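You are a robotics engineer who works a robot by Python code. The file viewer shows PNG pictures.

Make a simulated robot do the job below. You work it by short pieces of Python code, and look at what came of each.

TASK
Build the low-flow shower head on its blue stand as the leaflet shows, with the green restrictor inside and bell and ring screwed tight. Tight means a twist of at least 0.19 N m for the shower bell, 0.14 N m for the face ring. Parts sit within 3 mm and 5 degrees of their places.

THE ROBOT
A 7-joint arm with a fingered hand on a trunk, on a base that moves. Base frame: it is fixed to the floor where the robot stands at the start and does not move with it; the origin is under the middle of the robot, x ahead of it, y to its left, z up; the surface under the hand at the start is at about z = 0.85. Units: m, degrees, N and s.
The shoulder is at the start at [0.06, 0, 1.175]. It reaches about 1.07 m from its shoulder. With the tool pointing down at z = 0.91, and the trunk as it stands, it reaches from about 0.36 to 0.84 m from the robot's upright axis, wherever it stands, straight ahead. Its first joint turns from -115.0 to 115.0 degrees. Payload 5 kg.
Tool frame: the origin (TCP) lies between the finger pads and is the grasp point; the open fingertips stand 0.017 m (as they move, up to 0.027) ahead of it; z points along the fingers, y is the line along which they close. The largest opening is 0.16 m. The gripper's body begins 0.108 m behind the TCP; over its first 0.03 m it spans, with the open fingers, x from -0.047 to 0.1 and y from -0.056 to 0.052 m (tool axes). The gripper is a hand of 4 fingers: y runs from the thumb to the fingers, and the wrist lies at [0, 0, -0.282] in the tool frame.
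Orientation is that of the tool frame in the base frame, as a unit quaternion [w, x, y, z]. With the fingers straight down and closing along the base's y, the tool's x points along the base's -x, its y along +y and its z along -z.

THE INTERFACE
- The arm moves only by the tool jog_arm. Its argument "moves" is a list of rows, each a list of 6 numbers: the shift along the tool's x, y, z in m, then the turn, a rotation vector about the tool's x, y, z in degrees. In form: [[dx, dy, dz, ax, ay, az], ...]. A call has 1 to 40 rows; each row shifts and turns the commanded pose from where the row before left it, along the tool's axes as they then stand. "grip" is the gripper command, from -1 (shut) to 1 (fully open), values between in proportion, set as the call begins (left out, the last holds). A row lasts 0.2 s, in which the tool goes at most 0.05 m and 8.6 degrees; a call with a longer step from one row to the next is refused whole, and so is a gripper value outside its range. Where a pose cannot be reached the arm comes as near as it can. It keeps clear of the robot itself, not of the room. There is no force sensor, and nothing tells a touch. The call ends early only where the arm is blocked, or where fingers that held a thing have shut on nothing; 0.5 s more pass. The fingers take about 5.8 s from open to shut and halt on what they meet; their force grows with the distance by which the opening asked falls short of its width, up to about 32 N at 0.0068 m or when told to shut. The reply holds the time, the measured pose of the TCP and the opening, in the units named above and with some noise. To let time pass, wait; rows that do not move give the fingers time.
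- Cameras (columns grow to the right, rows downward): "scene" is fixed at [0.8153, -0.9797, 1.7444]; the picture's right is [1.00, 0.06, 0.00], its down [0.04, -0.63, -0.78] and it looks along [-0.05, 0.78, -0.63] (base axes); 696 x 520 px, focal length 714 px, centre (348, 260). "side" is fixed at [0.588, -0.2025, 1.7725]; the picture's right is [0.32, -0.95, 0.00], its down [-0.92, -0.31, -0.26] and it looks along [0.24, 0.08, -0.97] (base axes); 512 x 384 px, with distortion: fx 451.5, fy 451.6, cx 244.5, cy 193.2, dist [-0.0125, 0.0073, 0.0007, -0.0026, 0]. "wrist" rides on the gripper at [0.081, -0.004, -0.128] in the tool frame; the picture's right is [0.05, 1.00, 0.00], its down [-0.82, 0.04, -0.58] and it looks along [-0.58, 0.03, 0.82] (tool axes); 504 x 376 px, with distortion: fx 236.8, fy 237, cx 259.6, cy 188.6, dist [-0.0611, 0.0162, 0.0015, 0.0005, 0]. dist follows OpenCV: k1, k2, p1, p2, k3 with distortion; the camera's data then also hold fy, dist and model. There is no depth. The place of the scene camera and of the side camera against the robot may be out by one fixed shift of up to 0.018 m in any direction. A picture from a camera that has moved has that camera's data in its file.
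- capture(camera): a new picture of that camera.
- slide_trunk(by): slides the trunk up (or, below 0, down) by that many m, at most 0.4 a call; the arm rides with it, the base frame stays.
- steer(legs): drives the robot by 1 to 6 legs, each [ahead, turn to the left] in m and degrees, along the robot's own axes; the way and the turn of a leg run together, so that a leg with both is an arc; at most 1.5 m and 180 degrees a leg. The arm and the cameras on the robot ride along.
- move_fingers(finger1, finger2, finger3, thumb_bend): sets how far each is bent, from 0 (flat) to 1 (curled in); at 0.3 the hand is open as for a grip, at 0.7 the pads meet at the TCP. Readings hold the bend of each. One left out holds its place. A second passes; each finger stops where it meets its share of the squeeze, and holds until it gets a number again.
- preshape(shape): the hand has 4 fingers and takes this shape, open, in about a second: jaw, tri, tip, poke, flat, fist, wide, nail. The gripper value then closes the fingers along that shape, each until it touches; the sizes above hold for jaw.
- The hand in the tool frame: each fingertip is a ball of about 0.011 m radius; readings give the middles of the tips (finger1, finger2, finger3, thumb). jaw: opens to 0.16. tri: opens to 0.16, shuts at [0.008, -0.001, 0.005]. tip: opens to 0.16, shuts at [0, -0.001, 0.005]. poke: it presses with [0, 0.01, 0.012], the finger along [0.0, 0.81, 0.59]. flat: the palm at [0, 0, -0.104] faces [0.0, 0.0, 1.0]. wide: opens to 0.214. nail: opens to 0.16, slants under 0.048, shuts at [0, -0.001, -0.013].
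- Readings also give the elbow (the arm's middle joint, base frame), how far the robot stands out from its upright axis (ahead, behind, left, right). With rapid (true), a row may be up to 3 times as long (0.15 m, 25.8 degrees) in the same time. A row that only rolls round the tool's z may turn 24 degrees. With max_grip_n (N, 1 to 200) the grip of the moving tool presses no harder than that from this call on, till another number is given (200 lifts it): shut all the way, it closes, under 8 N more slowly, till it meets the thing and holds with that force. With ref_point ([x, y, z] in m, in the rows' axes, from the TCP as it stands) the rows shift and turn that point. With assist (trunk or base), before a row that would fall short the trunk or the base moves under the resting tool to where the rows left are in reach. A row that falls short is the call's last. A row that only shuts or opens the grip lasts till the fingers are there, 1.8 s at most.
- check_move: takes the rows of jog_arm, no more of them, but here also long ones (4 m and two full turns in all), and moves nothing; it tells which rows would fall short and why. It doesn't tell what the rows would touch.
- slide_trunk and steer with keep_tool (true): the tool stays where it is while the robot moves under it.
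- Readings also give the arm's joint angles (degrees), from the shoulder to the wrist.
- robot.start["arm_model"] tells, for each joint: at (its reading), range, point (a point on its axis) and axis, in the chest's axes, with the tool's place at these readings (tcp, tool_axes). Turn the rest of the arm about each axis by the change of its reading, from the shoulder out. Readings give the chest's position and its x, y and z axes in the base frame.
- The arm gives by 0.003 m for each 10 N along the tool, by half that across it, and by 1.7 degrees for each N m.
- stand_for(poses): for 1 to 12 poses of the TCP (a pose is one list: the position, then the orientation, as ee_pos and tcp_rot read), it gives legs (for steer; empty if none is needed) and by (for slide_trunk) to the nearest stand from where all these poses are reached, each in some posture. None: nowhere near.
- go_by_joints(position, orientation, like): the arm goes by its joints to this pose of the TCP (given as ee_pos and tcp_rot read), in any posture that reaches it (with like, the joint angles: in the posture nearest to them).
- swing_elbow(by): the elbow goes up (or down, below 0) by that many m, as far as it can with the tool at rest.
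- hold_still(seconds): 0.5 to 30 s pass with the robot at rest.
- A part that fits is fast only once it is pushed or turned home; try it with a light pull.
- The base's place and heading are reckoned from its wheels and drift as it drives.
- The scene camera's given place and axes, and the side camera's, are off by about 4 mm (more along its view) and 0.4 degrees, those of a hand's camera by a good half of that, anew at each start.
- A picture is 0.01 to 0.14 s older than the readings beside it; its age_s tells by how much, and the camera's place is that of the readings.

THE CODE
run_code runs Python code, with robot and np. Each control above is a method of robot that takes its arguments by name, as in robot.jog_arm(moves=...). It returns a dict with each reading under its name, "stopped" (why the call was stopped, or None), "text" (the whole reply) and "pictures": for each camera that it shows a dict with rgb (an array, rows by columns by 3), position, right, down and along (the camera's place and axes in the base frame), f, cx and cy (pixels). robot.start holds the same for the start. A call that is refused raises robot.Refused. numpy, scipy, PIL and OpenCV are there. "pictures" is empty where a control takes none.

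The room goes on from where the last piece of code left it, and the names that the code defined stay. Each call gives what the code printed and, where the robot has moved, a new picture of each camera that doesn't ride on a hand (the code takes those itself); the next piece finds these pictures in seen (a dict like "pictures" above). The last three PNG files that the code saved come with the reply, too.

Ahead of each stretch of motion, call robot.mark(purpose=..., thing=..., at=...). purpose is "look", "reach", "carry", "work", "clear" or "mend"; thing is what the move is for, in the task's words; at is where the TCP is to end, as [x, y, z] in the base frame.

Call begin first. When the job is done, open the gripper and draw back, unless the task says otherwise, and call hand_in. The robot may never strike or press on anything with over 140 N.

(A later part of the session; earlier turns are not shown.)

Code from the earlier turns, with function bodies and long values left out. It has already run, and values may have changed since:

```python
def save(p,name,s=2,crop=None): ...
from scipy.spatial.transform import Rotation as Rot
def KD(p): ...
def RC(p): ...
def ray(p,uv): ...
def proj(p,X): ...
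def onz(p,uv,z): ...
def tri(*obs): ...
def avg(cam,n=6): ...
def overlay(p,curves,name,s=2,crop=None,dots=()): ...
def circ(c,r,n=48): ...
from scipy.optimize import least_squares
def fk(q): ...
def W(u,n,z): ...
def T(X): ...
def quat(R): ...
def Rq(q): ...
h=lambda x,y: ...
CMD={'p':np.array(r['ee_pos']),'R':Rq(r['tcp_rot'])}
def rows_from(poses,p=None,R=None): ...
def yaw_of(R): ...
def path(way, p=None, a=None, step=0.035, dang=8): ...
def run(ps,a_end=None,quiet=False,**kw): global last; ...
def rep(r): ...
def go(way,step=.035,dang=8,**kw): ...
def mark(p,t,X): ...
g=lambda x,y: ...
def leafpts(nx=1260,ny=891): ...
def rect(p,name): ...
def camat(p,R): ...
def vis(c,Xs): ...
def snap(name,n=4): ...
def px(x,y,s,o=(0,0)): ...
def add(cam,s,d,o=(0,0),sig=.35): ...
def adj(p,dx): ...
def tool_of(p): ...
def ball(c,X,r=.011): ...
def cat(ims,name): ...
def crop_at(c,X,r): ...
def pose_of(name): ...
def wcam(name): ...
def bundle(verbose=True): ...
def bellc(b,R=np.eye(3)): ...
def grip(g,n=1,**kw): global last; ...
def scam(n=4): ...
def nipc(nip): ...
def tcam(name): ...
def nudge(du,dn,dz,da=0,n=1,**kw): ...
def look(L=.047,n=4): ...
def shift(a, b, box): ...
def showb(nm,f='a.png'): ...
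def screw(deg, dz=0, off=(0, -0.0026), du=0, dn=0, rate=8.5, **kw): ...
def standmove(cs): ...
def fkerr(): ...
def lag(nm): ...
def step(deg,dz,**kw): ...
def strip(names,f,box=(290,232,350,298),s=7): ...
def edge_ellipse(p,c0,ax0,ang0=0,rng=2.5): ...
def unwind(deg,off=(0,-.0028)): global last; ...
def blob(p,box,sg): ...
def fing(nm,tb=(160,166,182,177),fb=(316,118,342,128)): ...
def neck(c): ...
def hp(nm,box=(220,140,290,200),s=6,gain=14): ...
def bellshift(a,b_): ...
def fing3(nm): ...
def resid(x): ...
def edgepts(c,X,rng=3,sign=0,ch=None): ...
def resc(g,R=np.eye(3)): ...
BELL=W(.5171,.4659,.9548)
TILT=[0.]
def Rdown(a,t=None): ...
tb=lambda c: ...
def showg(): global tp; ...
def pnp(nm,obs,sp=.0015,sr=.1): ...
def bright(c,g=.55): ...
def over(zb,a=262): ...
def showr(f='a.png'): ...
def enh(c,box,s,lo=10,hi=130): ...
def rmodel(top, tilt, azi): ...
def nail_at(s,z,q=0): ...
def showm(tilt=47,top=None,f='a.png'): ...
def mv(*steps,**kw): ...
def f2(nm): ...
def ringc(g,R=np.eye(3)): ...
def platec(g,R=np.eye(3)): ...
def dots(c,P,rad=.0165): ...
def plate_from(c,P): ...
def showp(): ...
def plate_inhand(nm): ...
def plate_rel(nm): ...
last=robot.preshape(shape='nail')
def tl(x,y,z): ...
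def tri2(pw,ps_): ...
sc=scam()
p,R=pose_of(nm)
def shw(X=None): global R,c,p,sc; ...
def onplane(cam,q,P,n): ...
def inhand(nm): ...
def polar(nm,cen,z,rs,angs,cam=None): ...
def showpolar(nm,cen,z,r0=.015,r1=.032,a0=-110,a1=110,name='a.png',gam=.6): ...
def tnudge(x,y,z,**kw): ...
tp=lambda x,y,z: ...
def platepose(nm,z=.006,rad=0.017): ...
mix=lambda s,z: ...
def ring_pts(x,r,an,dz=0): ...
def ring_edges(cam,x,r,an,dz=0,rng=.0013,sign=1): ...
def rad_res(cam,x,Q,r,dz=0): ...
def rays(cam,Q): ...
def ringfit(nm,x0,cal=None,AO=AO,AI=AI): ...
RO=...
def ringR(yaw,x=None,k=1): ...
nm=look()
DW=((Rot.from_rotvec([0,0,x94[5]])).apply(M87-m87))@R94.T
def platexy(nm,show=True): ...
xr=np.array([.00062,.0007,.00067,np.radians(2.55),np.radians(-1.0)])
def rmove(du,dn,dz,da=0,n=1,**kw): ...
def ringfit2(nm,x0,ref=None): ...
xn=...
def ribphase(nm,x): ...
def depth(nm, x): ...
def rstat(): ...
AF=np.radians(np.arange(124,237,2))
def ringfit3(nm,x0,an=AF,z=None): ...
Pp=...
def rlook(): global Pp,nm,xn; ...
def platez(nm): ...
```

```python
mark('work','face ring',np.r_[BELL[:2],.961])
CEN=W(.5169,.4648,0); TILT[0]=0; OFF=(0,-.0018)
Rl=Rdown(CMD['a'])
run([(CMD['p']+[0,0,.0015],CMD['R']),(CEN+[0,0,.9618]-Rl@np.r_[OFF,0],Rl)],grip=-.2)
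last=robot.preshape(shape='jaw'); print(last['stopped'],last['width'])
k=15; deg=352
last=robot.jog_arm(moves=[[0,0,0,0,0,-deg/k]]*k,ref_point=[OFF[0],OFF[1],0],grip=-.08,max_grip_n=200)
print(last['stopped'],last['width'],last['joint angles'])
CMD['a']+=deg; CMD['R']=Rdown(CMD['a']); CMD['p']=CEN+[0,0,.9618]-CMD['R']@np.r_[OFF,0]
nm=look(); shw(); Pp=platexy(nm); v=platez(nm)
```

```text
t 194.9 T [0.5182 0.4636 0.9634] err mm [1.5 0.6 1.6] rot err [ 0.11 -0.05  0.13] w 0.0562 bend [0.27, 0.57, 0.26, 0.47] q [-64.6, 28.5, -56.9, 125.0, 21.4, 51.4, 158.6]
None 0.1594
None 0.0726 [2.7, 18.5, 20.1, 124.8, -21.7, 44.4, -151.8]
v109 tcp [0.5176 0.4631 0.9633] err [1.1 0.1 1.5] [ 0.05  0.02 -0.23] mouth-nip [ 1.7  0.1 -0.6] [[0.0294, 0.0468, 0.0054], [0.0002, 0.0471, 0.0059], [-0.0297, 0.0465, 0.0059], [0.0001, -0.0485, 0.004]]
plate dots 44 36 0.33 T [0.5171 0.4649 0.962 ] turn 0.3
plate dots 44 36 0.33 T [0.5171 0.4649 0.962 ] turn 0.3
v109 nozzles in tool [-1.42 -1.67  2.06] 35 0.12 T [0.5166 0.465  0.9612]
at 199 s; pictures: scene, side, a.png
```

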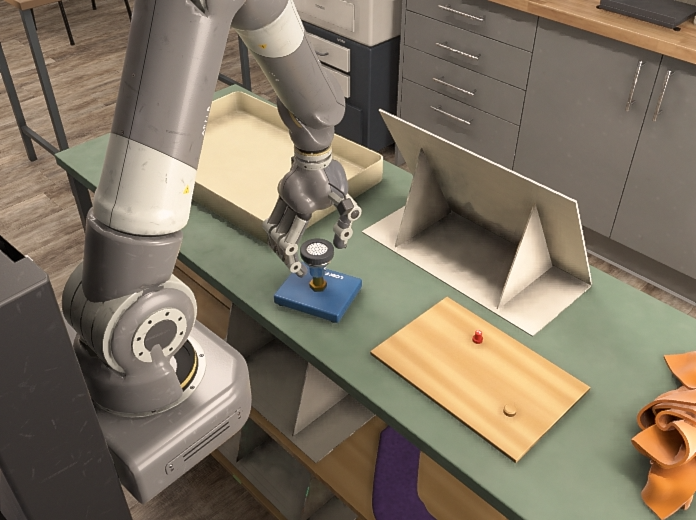

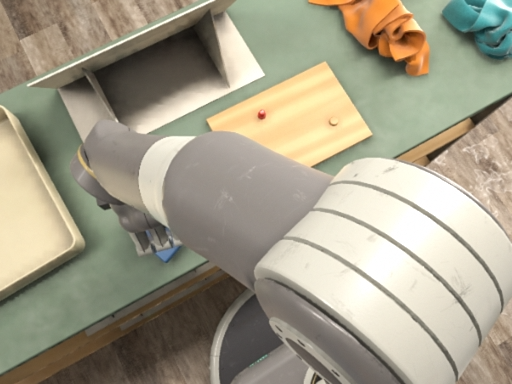

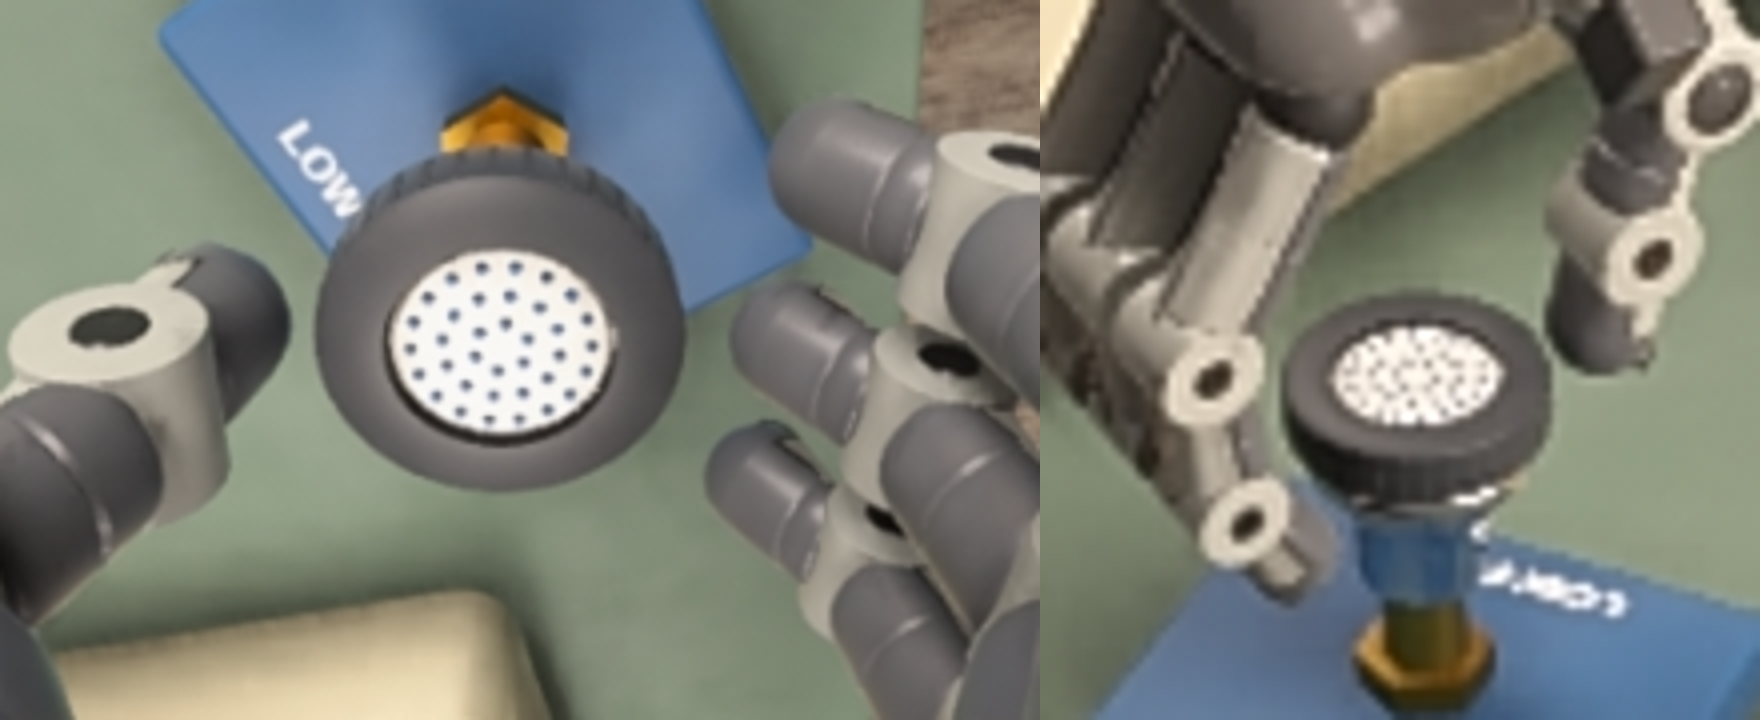

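```python
nudge(-.5,0,-1.6,n=2,grip=-1,max_grip_n=9)
xr=np.array([-.0006,-.002,0,0,0])
AF=np.radians(np.arange(150,235,2))
def rlook():
    global nm,xn,Pp
    nm=look(); xn=ringfit3(nm,xr,AF); shw(); v=platez(nm); Pp=p+R@v
rlook(); rstat()
screw(85,-.35,off=OFF,du=.4)
print(last['stopped'],CMD['a']); rlook(); rstat()
```

```text
t 202.6 T [0.5165 0.4633 0.9612] err mm [0.4 0.3 1. ] rot err [ 0.    0.   -0.08] w 0.0452 bend [0.65, 0.58, 0.65, 0.55] q [2.5, 18.6, 20.1, 124.8, -21.7, 44.4, -151.5]
v110 tcp [0.5162 0.4634 0.9615] err [0.2 0.4 1.3] [-0.03  0.05 -0.04] mouth-nip [ 0.3  0.3 -2.4] [[0.0301, 0.02, 0.0057], [-0.0004, 0.0362, 0.0059], [-0.0308, 0.021, 0.0062], [0.0005, -0.0417, 0.0041]]
ring top [-0.08 -2.41  0.  ] rms 0.2 T [0.5166 0.4658 0.9615]
plate dots 49 36 0.45 T [0.5173 0.4655 0.962 ] turn 0.3
v110 nozzles in tool [-0.49 -2.33  1.41] 36 0.112 T [0.5162 0.4658 0.9601]
  stand corners [ 0.15 -0.01  0.97] [0.11 0.09 0.93] [-0.05  0.03  0.99]
ribs [-4.49  3.51] nozzles over ring edge -0.74 lag -0.05735204049582799 stand 0.14 w 0.0452 yaw 305
t 204.9 T [0.5149 0.4664 0.9608] err mm [-0.1  1.3  0.3] rot err [ 0.04 -0.11  0.12] w 0.0447 bend [0.65, 0.57, 0.65, 0.55] q [-11.8, 17.8, 4.3, 124.5, -13.6, 43.7, -73.1]
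None 220
v111 tcp [0.5152 0.4659 0.9615] err [0.2 0.9 0.9] [-0.03 -0.08  0.12] mouth-nip [ 1.6 -0.2 -2.4] [[0.0301, 0.02, 0.0057], [-0.0004, 0.0362, 0.0059], [-0.0308, 0.021, 0.0062], [0.0005, -0.0417, 0.0041]]
ring top [-0.02 -2.12  0.  ] rms 0.08 T [0.5173 0.4657 0.9615]
plate dots 43 36 0.36 T [0.5179 0.4654 0.962 ] turn 0.4
v111 nozzles in tool [-0.77 -2.72  0.98] 36 0.124 T [0.518  0.4663 0.9605]
  stand corners [0.18 0.05 0.97] [ 0.12 -0.    0.93] [-0.04  0.    1.  ]
ribs [4.45 5.55] nozzles over ring edge 0.2 lag 0.10868086360583352 stand 0.12 w 0.0447 yaw 220
at 205 s; pictures: scene, side, a.png
```

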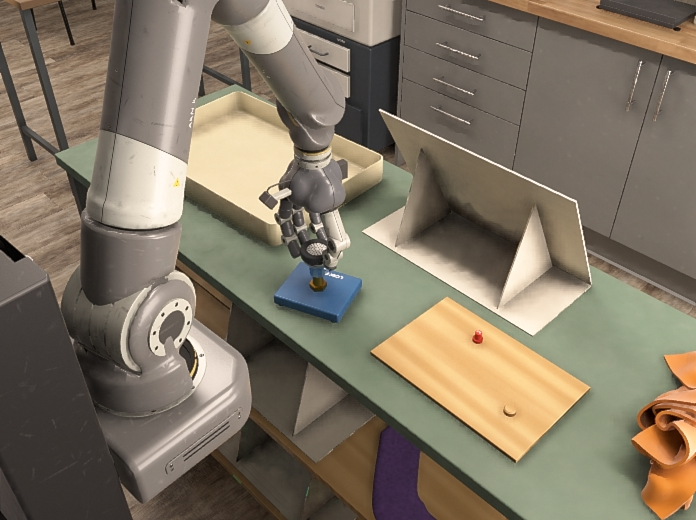

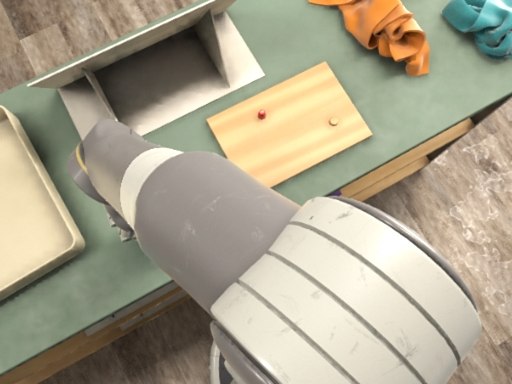

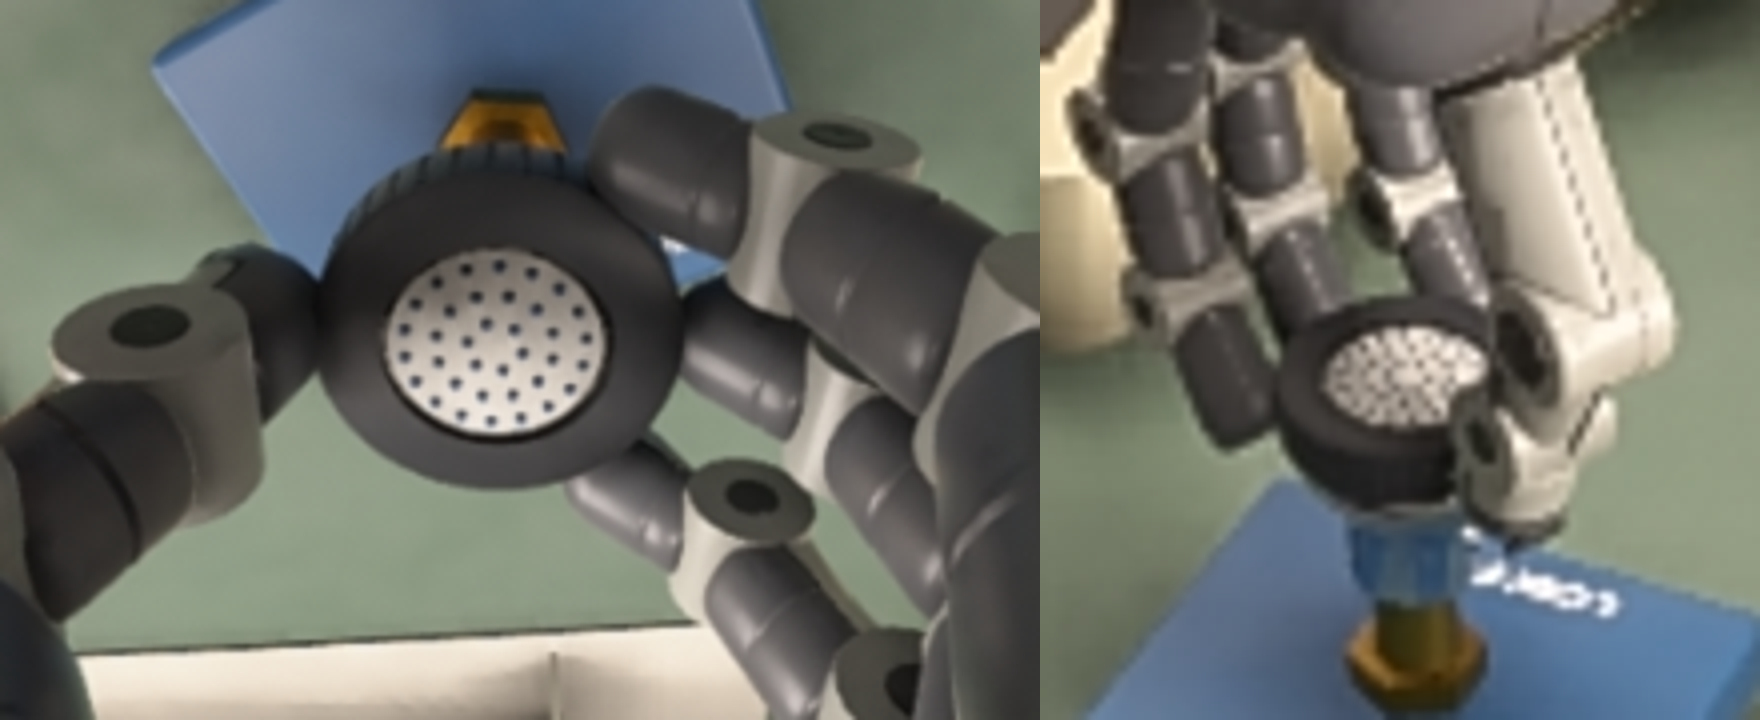

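```python
def turn_on(steps):
    global ph0
    for d in steps:
        screw(d,-d/360*1.5,off=OFF)
        print(last['stopped'],CMD['a']); rlook(); rstat()
        ph=ribphase(nm,xn)[0]; dp=(ph-ph0+4.5)%9-4.5; ph0=ph
        mv=np.median(np.hypot(*np.array(standmove(sc))[:,:2].T))
        print('=== slip',round(dp,2),'lag',round(lag(nm),2))
        if last['stopped'] or abs(dp)>.7 or lag(nm)<-.4 or mv>.5: print('resistance'); return True
    return False
ph0=ribphase(nm,xn)[0]
turn_on([93,93,85])
```

```text
t 207.4 T [0.5169 0.4676 0.9608] err mm [-0.3  1.1 -0.1] rot err [-0.21  0.1   0.23] w 0.0446 bend [0.65, 0.57, 0.65, 0.55] q [-29.2, 18.6, -15.6, 124.5, -3.1, 43.7, 10.2]
None 127
v112 tcp [0.5174 0.4677 0.9611] err [0.3 1.1 0.2] [-0.19  0.13  0.23] mouth-nip [ 0.4 -0.9 -2.8] [[0.0301, 0.02, 0.0057], [-0.0004, 0.0362, 0.0059], [-0.0308, 0.021, 0.0062], [0.0005, -0.0417, 0.0041]]
ring top [ 0.31 -1.8   0.  ] rms 0.16 T [0.5168 0.466  0.9611]
plate dots 47 36 0.41 T [0.5172 0.4653 0.962 ] turn 0.3
v112 nozzles in tool [-1.23 -2.43  0.81] 36 0.109 T [0.5182 0.4651 0.9603]
  stand corners [0.14 0.05 0.97] [0.11 0.02 0.93] [-0.12  0.07  0.96]
ribs [4.44 5.02] nozzles over ring edge 1.61 lag 0.22150773026674223 stand 0.14 w 0.0446 yaw 127
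  stand corners [0.14 0.05 0.97] [0.11 0.02 0.93] [-0.12  0.07  0.96]
=== slip -0.01 lag 0.22
t 209.9 T [0.5198 0.4645 0.9618] err mm [1.3 0.2 0.5] rot err [0.15 0.29 0.03] w 0.0444 bend [0.65, 0.58, 0.65, 0.55] q [-46.8, 21.2, -35.6, 125.1, 7.8, 45.1, 92.4]
None 34
v113 tcp [0.5203 0.4648 0.9613] err [ 1.7  0.4 -0. ] [0.13 0.26 0.02] mouth-nip [ 0.9 -0.3 -2.6] [[0.0301, 0.02, 0.0057], [0.0001, 0.0348, 0.005], [-0.0297, 0.0202, 0.0058], [0.0005, -0.0417, 0.0041]]
ring top [ 0.27 -2.64  0.  ] rms 0.27 T [0.5177 0.4657 0.9613]
plate dots 45 36 0.37 T [0.5178 0.4647 0.962 ] turn 0.3
v113 nozzles in tool [-1.36 -2.37  0.39] 34 0.133 T [0.5176 0.464  0.9609]
  stand corners [ 0.18 -0.04  0.98] [0.15 0.03 0.93] [-0.06  0.02  1.  ]
ribs [-4.45  5.97] nozzles over ring edge 2.18 lag 0.004333986882857608 stand 0.15 w 0.0444 yaw 34
  stand corners [ 0.18 -0.04  0.98] [0.15 0.03 0.93] [-0.06  0.02  1.  ]
=== slip 0.11 lag 0.0
t 212.2 T [0.5181 0.4628 0.96  ] err mm [ 1.6 -0.2 -1.7] rot err [0.   0.   0.18] w 0.0444 bend [0.65, 0.58, 0.65, 0.55] q [-66.4, 30.3, -59.3, 125.0, 24.0, 52.5, 159.9]
None -51
v114 tcp [0.5173 0.4634 0.9605] err [ 0.7  0.3 -1.2] [0.03 0.06 0.11] mouth-nip [ 1.2  0.4 -3.5] [[0.0301, 0.02, 0.0057], [0.0001, 0.0348, 0.005], [-0.0297, 0.0202, 0.0058], [0.0005, -0.0417, 0.0041]]
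ring top [ 0.   -2.41  0.  ] rms 0.14 T [0.5176 0.4657 0.9605]
plate dots 48 36 0.42 T [0.5178 0.4656 0.962 ] turn 0.3
v114 nozzles in tool [-0.71 -2.29 -0.12] 35 0.12 T [0.5169 0.4657 0.9606]
  stand corners [ 0.15 -0.03  0.97] [0.1  0.02 0.93] [-0.09  0.06  0.99]
ribs [4.28 4.48] nozzles over ring edge 1.23 lag 0.10869694081523794 stand 0.11 w 0.0444 yaw -51
  stand corners [ 0.15 -0.03  0.97] [0.1  0.02 0.93] [-0.09  0.06  0.99]
=== slip -0.27 lag 0.11
at 212 s; pictures: scene, side, a.png
```

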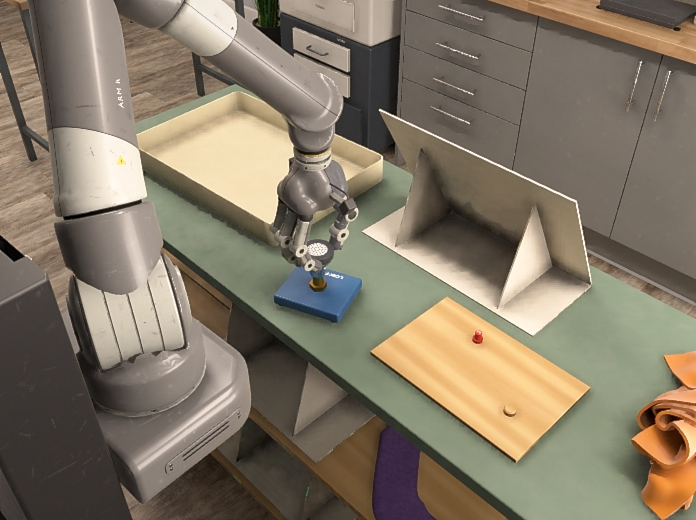

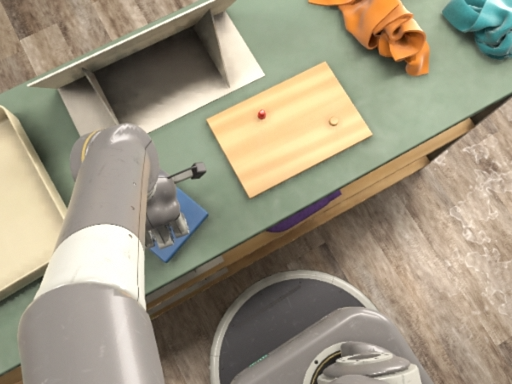

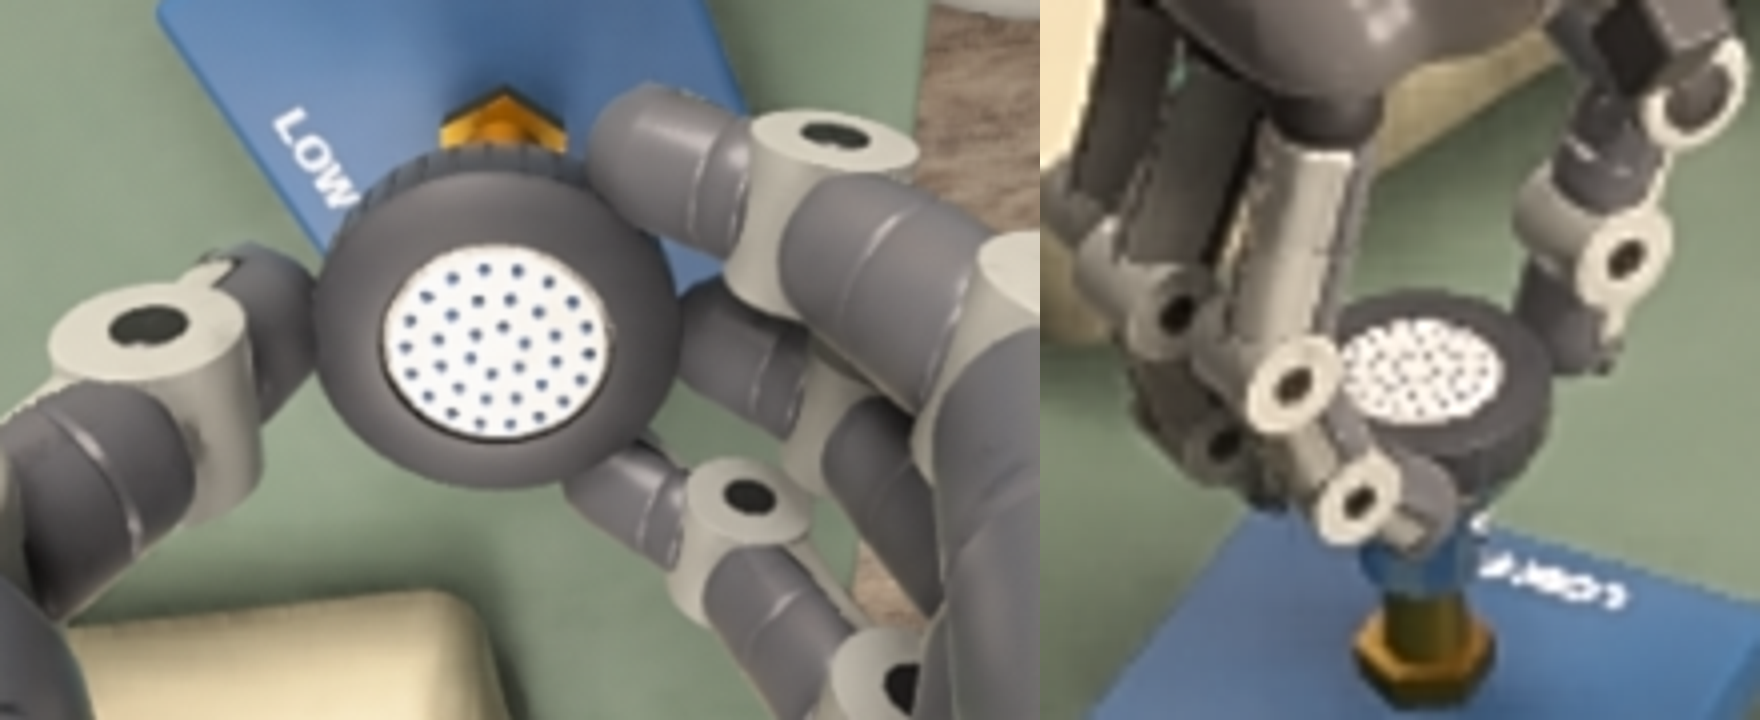

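```python
grip(-.12,1)
print(last['width'])
k=15; deg=356; cen=CMD['p']+CMD['R']@np.r_[OFF,0]+[0,0,-.0027]
assert last['width']>.066
last=robot.jog_arm(moves=[[0,0,.0027/k,0,0,-deg/k]]*k,ref_point=[OFF[0],OFF[1],0])
print(last['stopped'],last['width'],last['joint angles'])
CMD['a']+=deg; CMD['R']=Rdown(CMD['a']); CMD['p']=cen-CMD['R']@np.r_[OFF,0]
rlook(); rstat()
```

```text
t 213.6 T [0.5176 0.4625 0.9613] err mm [ 1.1 -0.5 -0.4] rot err [-0.05 -0.1  -0.33] w 0.0714 bend [0.53, 0.52, 0.52, 0.52] q [-66.4, 30.2, -59.3, 125.1, 23.9, 52.4, 159.8]
None [[0.0302, 0.0447, 0.0067], [-0.0004, 0.046, 0.0055], [-0.0299, 0.0466, 0.0071], [-0.0007, -0.0493, 0.0036]]
0.0714
None 0.0709 [3.2, 18.8, 20.6, 125.2, -22.0, 43.4, -151.3]
v115 tcp [0.5174 0.4639 0.9581] err [ 1.   0.8 -0.9] [ 0.2  -0.09 -0.39] mouth-nip [ 1.4  1.  -5.8] [[0.0302, 0.0447, 0.0067], [-0.0004, 0.046, 0.0055], [-0.0299, 0.0466, 0.0071], [-0.0007, -0.0493, 0.0036]]
ring top [-3.24 -2.15  0.  ] rms 0.09 T [0.5147 0.4667 0.9581]
plate dots 42 35 0.31 T [0.5169 0.4658 0.962 ] turn 0.3
v115 nozzles in tool [-1.65 -1.8  -2.77] 35 0.104 T [0.5162 0.466  0.9609]
  stand corners [ 0.11 -0.1   0.98] [0.1  0.01 0.93] [-0.07  0.04  0.99]
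ribs [-1.96  0.9 ] nozzles over ring edge 0.35 lag -0.4120960264496589 stand 0.1 w 0.0709 yaw 305
at 217 s; pictures: scene, side, a.png
```

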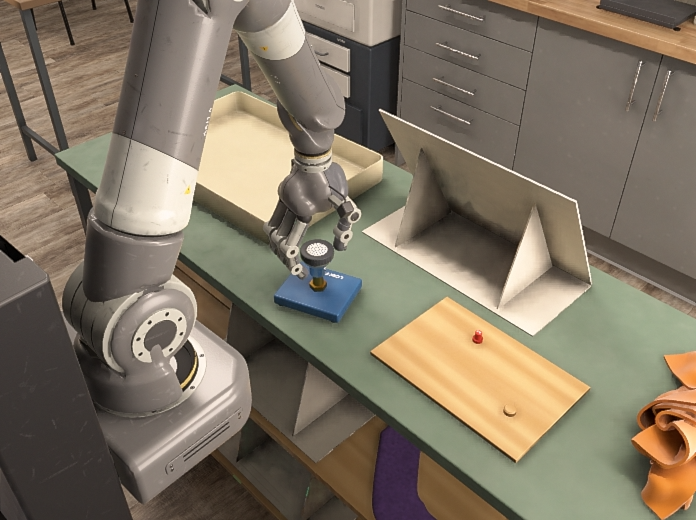

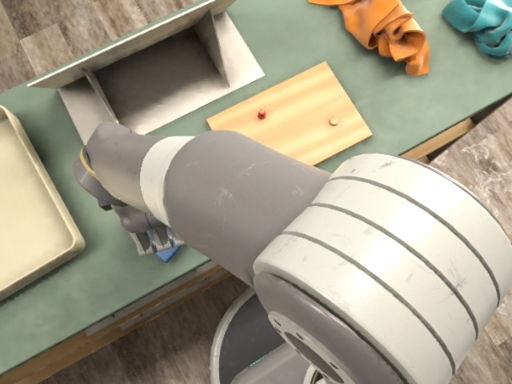

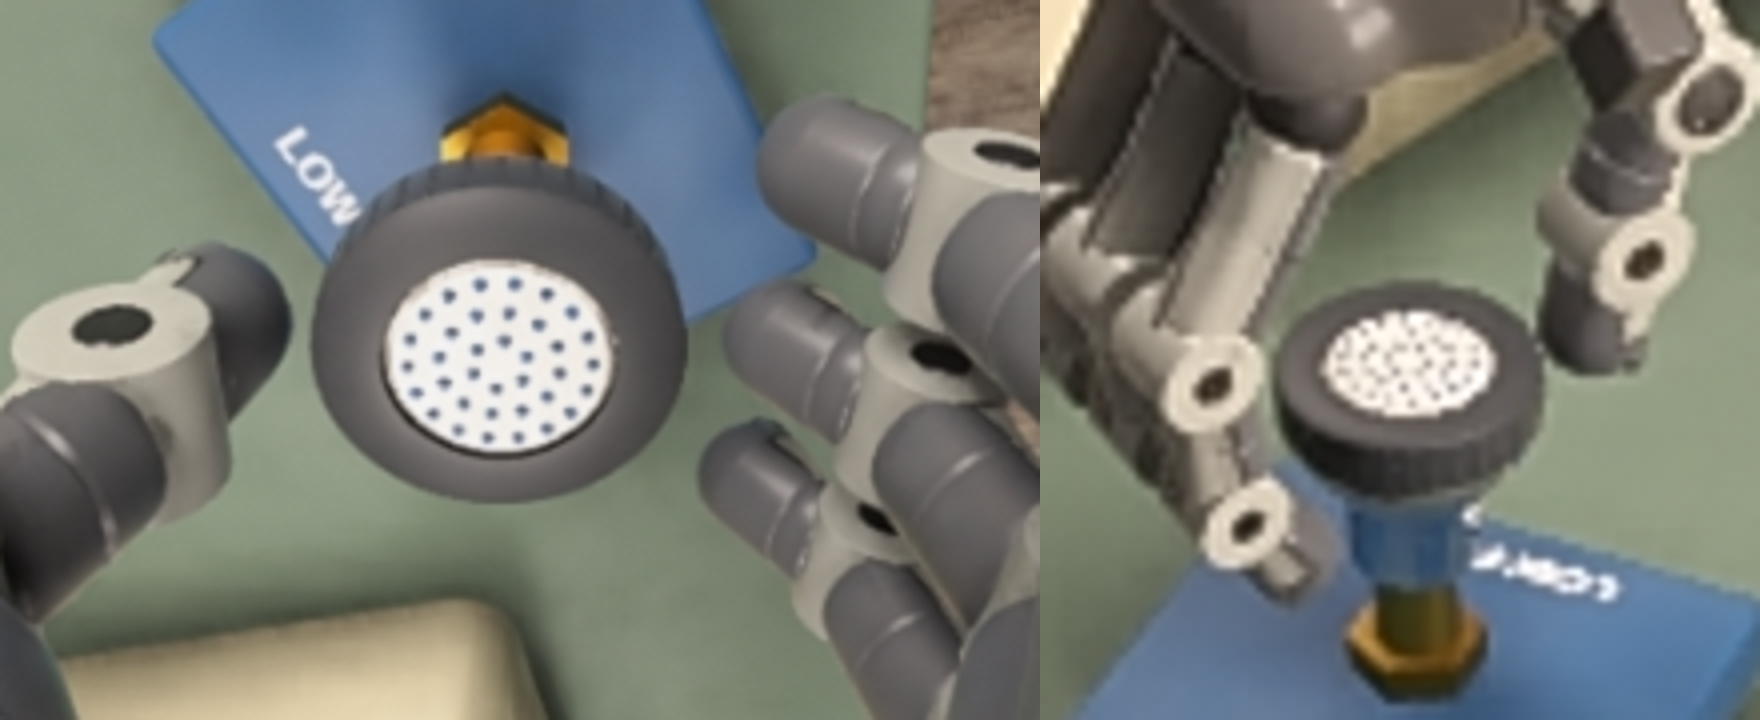

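```python
nudge(-.4,0,.9,n=2,grip=-1,max_grip_n=9)
xr=np.array([-.0006,-.002,-.0007,0,0])
rlook(); rstat()
def turn_on(steps):
    global ph0
    for d in steps:
        screw(d,d/360*1.5,off=OFF)
        print(last['stopped'],CMD['a']); rlook(); rstat()
        ph=ribphase(nm,xn)[0]; dp=(ph-ph0+4.5)%9-4.5; ph0=ph
        mv=np.median(np.hypot(*np.array(standmove(sc))[:,:2].T))
        print('=== slip',round(dp,2),'lag',round(lag(nm),2))
        if last['stopped'] or abs(dp)>.6 or lag(nm)<-.35 or mv>.5: print('resistance'); return True
    return False
ph0=ribphase(nm,xn)[0]
turn_on([68,76,76,68,68])
```

```text
t 220.2 T [0.5173 0.4623 0.9593] err mm [ 1.2 -0.7 -0.6] rot err [-0.15 -0.05  0.13] w 0.0425 bend [0.67, 0.58, 0.64, 0.55] q [3.1, 18.8, 20.5, 125.2, -21.9, 43.8, -151.0]
v116 tcp [0.5174 0.4623 0.9591] err [ 1.4 -0.8 -0.7] [-0.12 -0.02  0.14] mouth-nip [ 1.5 -0.8 -4.8] [[0.0304, 0.0161, 0.0085], [0.0001, 0.0352, 0.0056], [-0.0298, 0.0226, 0.0053], [0.0001, -0.0423, 0.0037]]
ring top [-2.65 -3.23 -0.7 ] rms 0.08 T [0.5155 0.466  0.9598]
plate dots 38 36 0.22 T [0.5164 0.4656 0.962 ] turn 0.3
v116 nozzles in tool [-2.06 -2.95 -2.32] 35 0.124 T [0.5161 0.4656 0.9615]
  stand corners [ 0.13 -0.03  0.97] [0.1  0.07 0.94] [-0.08  0.04  0.99]
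ribs [-3.57  1.64] nozzles over ring edge 0.73 lag 0.13500365388797134 stand 0.12 w 0.0425 yaw 305
t 222.3 T [0.515  0.463  0.9585] err mm [ 0.4 -1.5 -1.1] rot err [0.   0.   0.03] w 0.0424 bend [0.67, 0.58, 0.64, 0.55] q [-8.7, 18.3, 7.9, 124.7, -15.3, 43.4, -88.3]
None 237
v117 tcp [0.5148 0.4632 0.9581] err [ 0.2 -1.3 -1.5] [0.   0.08 0.09] mouth-nip [ 1.2 -2.2 -5.8] [[0.0304, 0.0161, 0.0085], [0.0001, 0.0352, 0.0056], [-0.0298, 0.0226, 0.0053], [-0.0006, -0.0419, 0.0037]]
ring top [-2.44 -3.05 -0.7 ] rms 0.08 T [0.5175 0.4661 0.9588]
plate dots 48 36 0.4 T [0.5179 0.4649 0.962 ] turn 0.2
v117 nozzles in tool [-1.88 -3.33 -2.84] 34 0.109 T [0.5178 0.4656 0.9609]
  stand corners [0.15 0.06 0.97] [0.11 0.09 0.94] [-0.03  0.05  1.  ]
ribs [-3.65  3.42] nozzles over ring edge 1.29 lag 0.07943803479017035 stand 0.14 w 0.0424 yaw 237
  stand corners [0.15 0.06 0.97] [0.11 0.09 0.94] [-0.03  0.05  1.  ]
=== slip -0.07 lag 0.08
t 224.6 T [0.514  0.4677 0.9583] err mm [-1.7  1.2 -1. ] rot err [ 0.02  0.11 -0.11] w 0.0424 bend [0.67, 0.58, 0.65, 0.55] q [-23.1, 18.6, -8.5, 124.3, -6.5, 43.3, -20.6]
None 161
v118 tcp [0.5143 0.4679 0.9581] err [-1.4  1.4 -1.1] [-0.08  0.11 -0.14] mouth-nip [-1.  -0.6 -5.8] [[0.0304, 0.0161, 0.0085], [0.0001, 0.0352, 0.0056], [-0.0298, 0.0226, 0.0053], [-0.0006, -0.0419, 0.0037]]
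ring top [-2.16 -3.08 -0.7 ] rms 0.26 T [0.5175 0.4659 0.9588]
plate dots 39 36 0.26 T [0.5173 0.4653 0.962 ] turn 0.2
v118 nozzles in tool [-2.51 -3.58 -2.74] 35 0.11 T [0.518  0.4656 0.9609]
  stand corners [ 0.15 -0.04  0.98] [0.13 0.03 0.93] [-0.09  0.11  0.96]
ribs [-4.27  2.33] nozzles over ring edge 2.58 lag -0.13977923681522297 stand 0.14 w 0.0424 yaw 161
  stand corners [ 0.15 -0.04  0.98] [0.13 0.03 0.93] [-0.09  0.11  0.96]
=== slip -0.62 lag -0.14
resistance
at 225 s; pictures: scene, side, a.png
```

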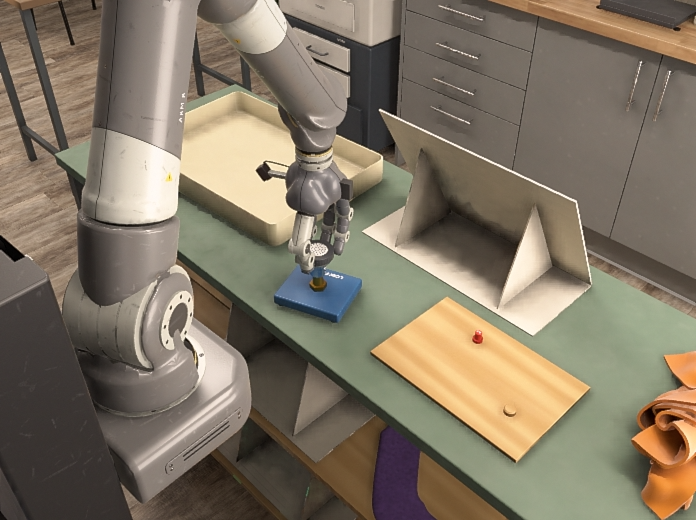

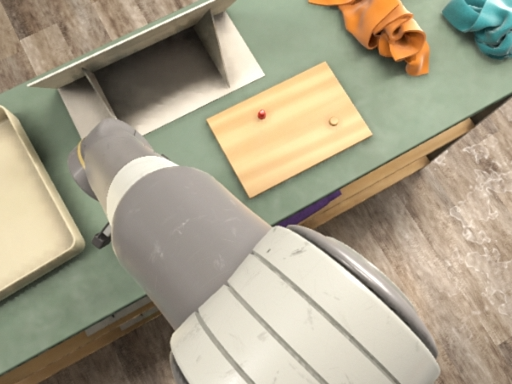

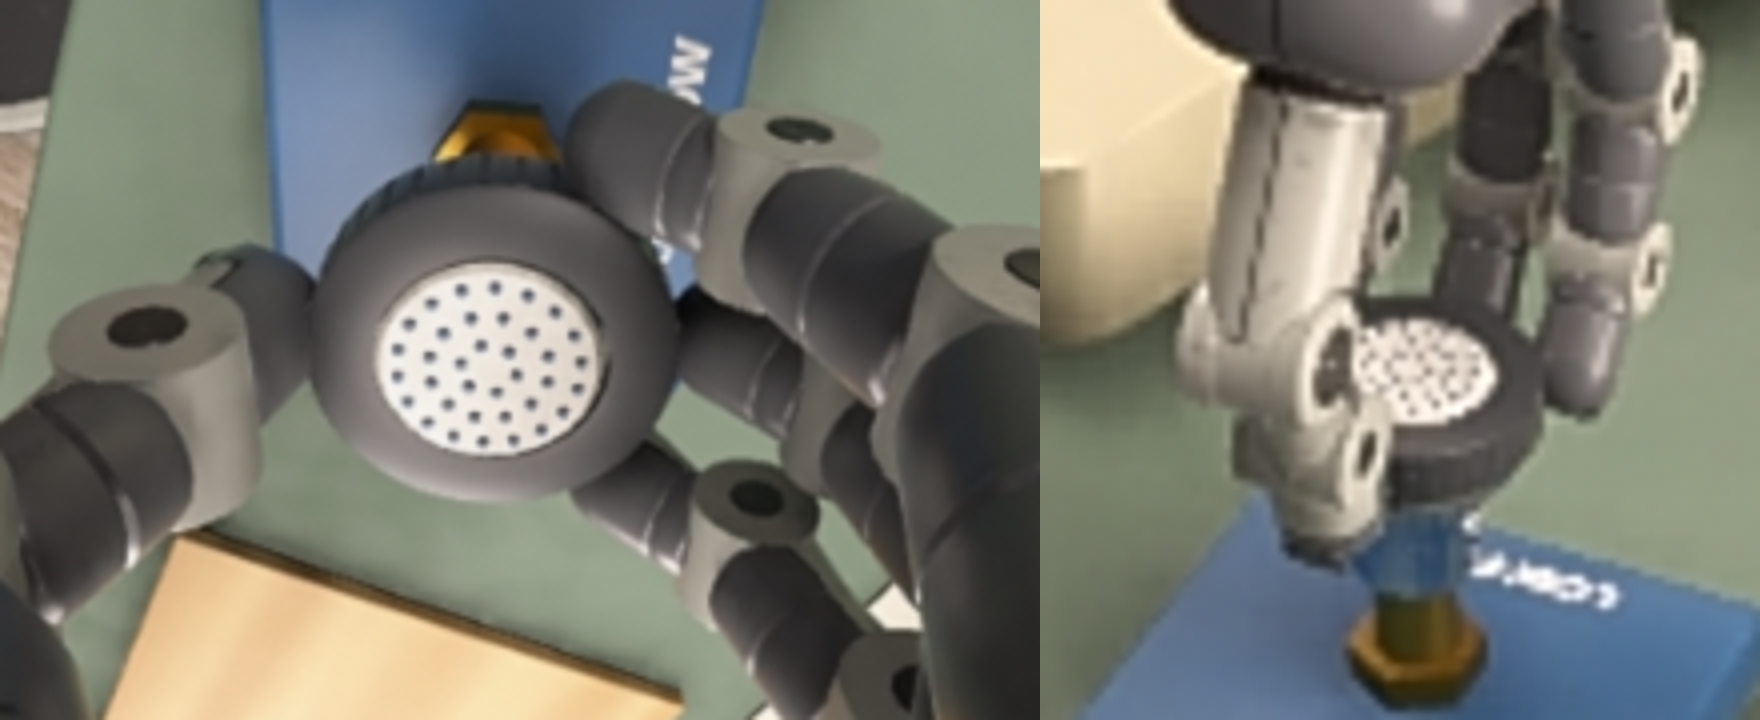

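```python
OFF=(-.0019,-.003); xr=np.array([-.002,-.0031,-.0014,0,0])
cT=T(CMD['p']+CMD['R']@np.r_[OFF,0]); print(cT)
du,dn=(.5170-cT[0])*1e3,(.4652-cT[1])*1e3; print(du,dn)
ph0=ribphase(nm,ringfit3(nm,xr,AF))[0]; print(ph0)
screw(42,.9,off=OFF,du=du,dn=dn)
print(T(CMD['p']+CMD['R']@np.r_[OFF,0]))
rlook(); rstat()
```

```text
[0.5186 0.4645 0.9593]
-1.6209130240418812 0.7428488583043347
ring top [-1.53 -3.05 -1.4 ] rms 0.27 T [0.5169 0.4657 0.9595]
-4.232675050380196
t 226.0 T [0.5166 0.4704 0.9575] err mm [ 0.5  1.8 -0.9] rot err [-0.04  0.16 -0.07] w 0.0426 bend [0.67, 0.58, 0.65, 0.55] q [-30.3, 19.3, -16.9, 124.1, -2.1, 43.6, 17.0]
[0.517  0.4652 0.9584]
v119 tcp [0.5167 0.4707 0.9572] err [ 0.5  2.1 -1.2] [-0.1   0.14 -0.06] mouth-nip [-0.7  2.2 -6.8] [[0.0304, 0.0161, 0.0085], [0.0001, 0.0352, 0.0056], [-0.03, 0.0212, 0.0059], [0.0002, -0.0429, 0.0037]]
ring top [-1.76 -3.78 -1.4 ] rms 0.2 T [0.5171 0.4666 0.9586]
plate dots 37 36 0.24 T [0.5171 0.4664 0.962 ] turn 0.3
v119 nozzles in tool [-2.73 -3.97 -3.48] 35 0.109 T [0.518  0.4661 0.9606]
  stand corners [0.16 0.03 0.97] [0.1  0.01 0.93] [-0.08  0.11  0.96]
ribs [-4.12  3.96] nozzles over ring edge 3.55 lag -0.09424707037842472 stand 0.14 w 0.0426 yaw 119
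at 226 s; pictures: scene, side, a.png
```

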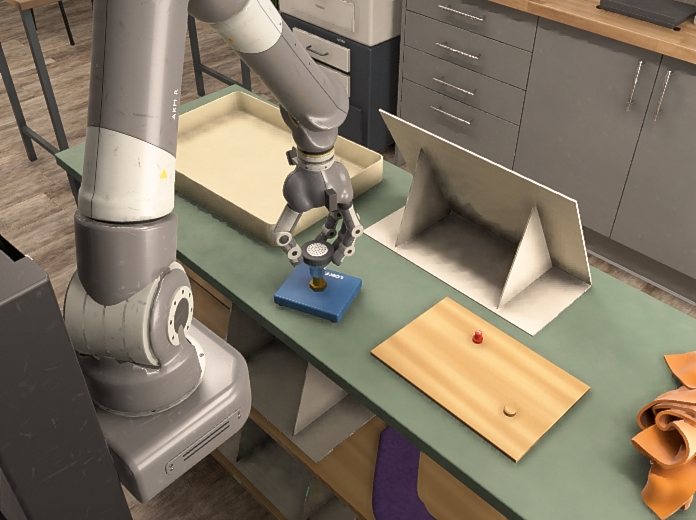

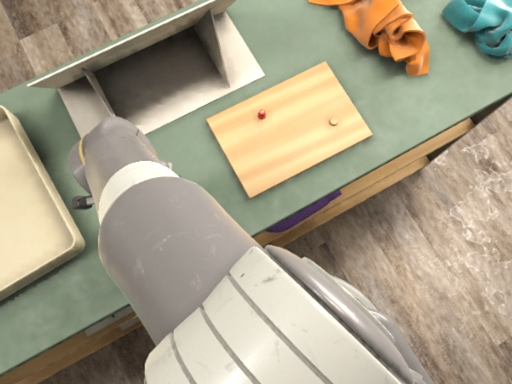

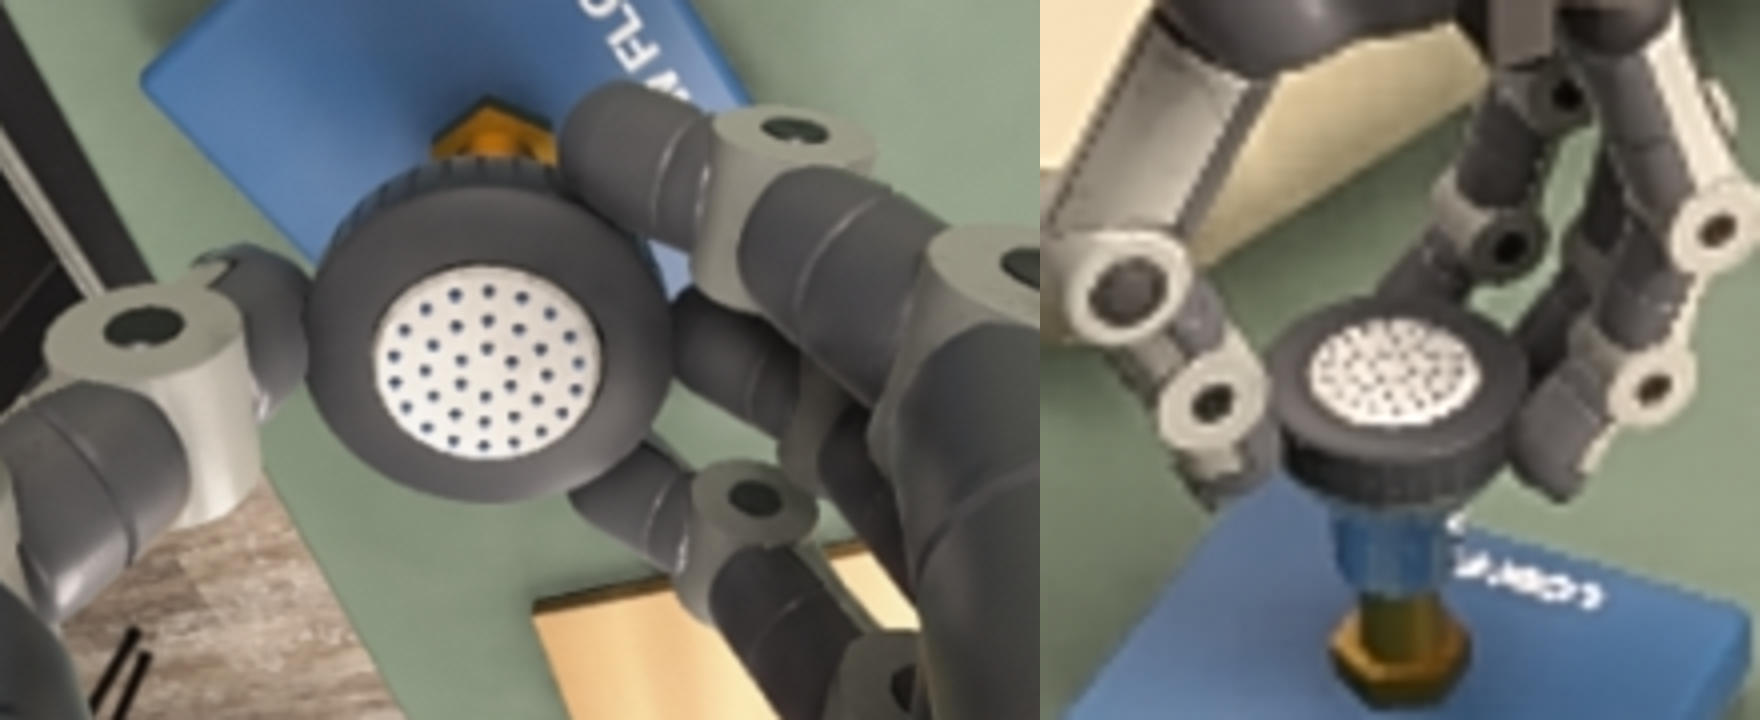

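```python
ph0=ribphase(nm,xn)[0]
turn_on([59,59,50])
```

```text
t 228.3 T [0.5214 0.4685 0.9587] err mm [1.8 0.8 0.6] rot err [ 0.08  0.31 -0.16] w 0.0427 bend [0.67, 0.58, 0.65, 0.55] q [-42.7, 21.0, -31.3, 124.7, 6.1, 44.6, 67.7]
None 60
v120 tcp [0.521  0.4684 0.9582] err [1.5 0.7 0. ] [ 0.13  0.26 -0.2 ] mouth-nip [ 1.6  1.9 -5.8] [[0.0301, 0.0149, 0.0088], [0.0001, 0.0352, 0.0056], [-0.03, 0.0212, 0.0059], [0.0002, -0.0429, 0.0037]]
ring top [-1.97 -3.97 -1.4 ] rms 0.23 T [0.5175 0.4656 0.9596]
plate dots 39 36 0.23 T [0.518  0.4651 0.962 ] turn 0.4
v120 nozzles in tool [-2.67 -3.62 -3.69] 33 0.115 T [0.518  0.465  0.9618]
  stand corners [0.22 0.05 0.97] [0.11 0.01 0.93] [-0.06  0.04  1.  ]
ribs [-3.96  4.39] nozzles over ring edge 3.36 lag -0.22909872785375615 stand 0.11 w 0.0427 yaw 60
  stand corners [0.22 0.05 0.97] [0.11 0.01 0.93] [-0.06  0.04  1.  ]
=== slip 0.16 lag -0.23
t 230.1 T [0.5215 0.4626 0.9574] err mm [ 1.1 -1.8 -0.5] rot err [-0.11 -0.   -0.03] w 0.043 bend [0.67, 0.58, 0.65, 0.55] q [-55.2, 24.4, -45.7, 125.2, 14.6, 47.1, 118.2]
None 1
v121 tcp [0.5219 0.4631 0.9574] err [ 1.4 -1.2 -0.5] [-0.14  0.02  0.  ] mouth-nip [ 3.4 -0.8 -6.5] [[0.0301, 0.0149, 0.0088], [0.0011, 0.0341, 0.0061], [-0.03, 0.0212, 0.0059], [0.0, -0.0444, 0.0045]]
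ring top [-1.6  -4.36 -1.4 ] rms 0.12 T [0.5177 0.4652 0.9588]
plate dots 40 36 0.24 T [0.5179 0.4646 0.962 ] turn 0.3
v121 nozzles in tool [-2.28 -3.75 -3.89] 35 0.109 T [0.5176 0.4643 0.9613]
  stand corners [ 0.17 -0.04  0.98] [0.13 0.02 0.93] [-0.05  0.04  0.99]
ribs [-4.21  3.41] nozzles over ring edge 3.5 lag -0.010554225931491976 stand 0.13 w 0.043 yaw 1
  stand corners [ 0.17 -0.04  0.98] [0.13 0.02 0.93] [-0.05  0.04  0.99]
=== slip -0.25 lag -0.01
t 231.6 T [0.518  0.4608 0.9578] err mm [-0.6 -1.2  0.1] rot err [-0.26 -0.01 -0.23] w 0.0427 bend [0.67, 0.58, 0.65, 0.55] q [-65.6, 30.4, -58.4, 125.2, 24.3, 52.0, 157.5]
None -49
v122 tcp [0.5182 0.4612 0.9571] err [-0.4 -0.8 -0.5] [-0.24  0.01 -0.19] mouth-nip [ 1.9 -2.  -6.8] [[0.0301, 0.0149, 0.0088], [0.0011, 0.0341, 0.0061], [-0.03, 0.0212, 0.0059], [-0.0006, -0.0434, 0.0039]]
ring top [-2.05 -3.98 -1.4 ] rms 0.11 T [0.5166 0.4654 0.9585]
plate dots 40 36 0.26 T [0.5169 0.465  0.962 ] turn 0.3
v122 nozzles in tool [-2.09 -3.65 -4.27] 35 0.116 T [0.5165 0.465  0.9614]
  stand corners [ 0.15 -0.01  0.97] [0.12 0.11 0.93] [-0.08  0.06  0.99]
ribs [4.49 3.63] nozzles over ring edge 2.92 lag -0.20242260596601067 stand 0.15 w 0.0427 yaw -49
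  stand corners [ 0.15 -0.01  0.97] [0.12 0.11 0.93] [-0.08  0.06  0.99]
=== slip -0.29 lag -0.2
at 232 s; pictures: scene, side, a.png
```

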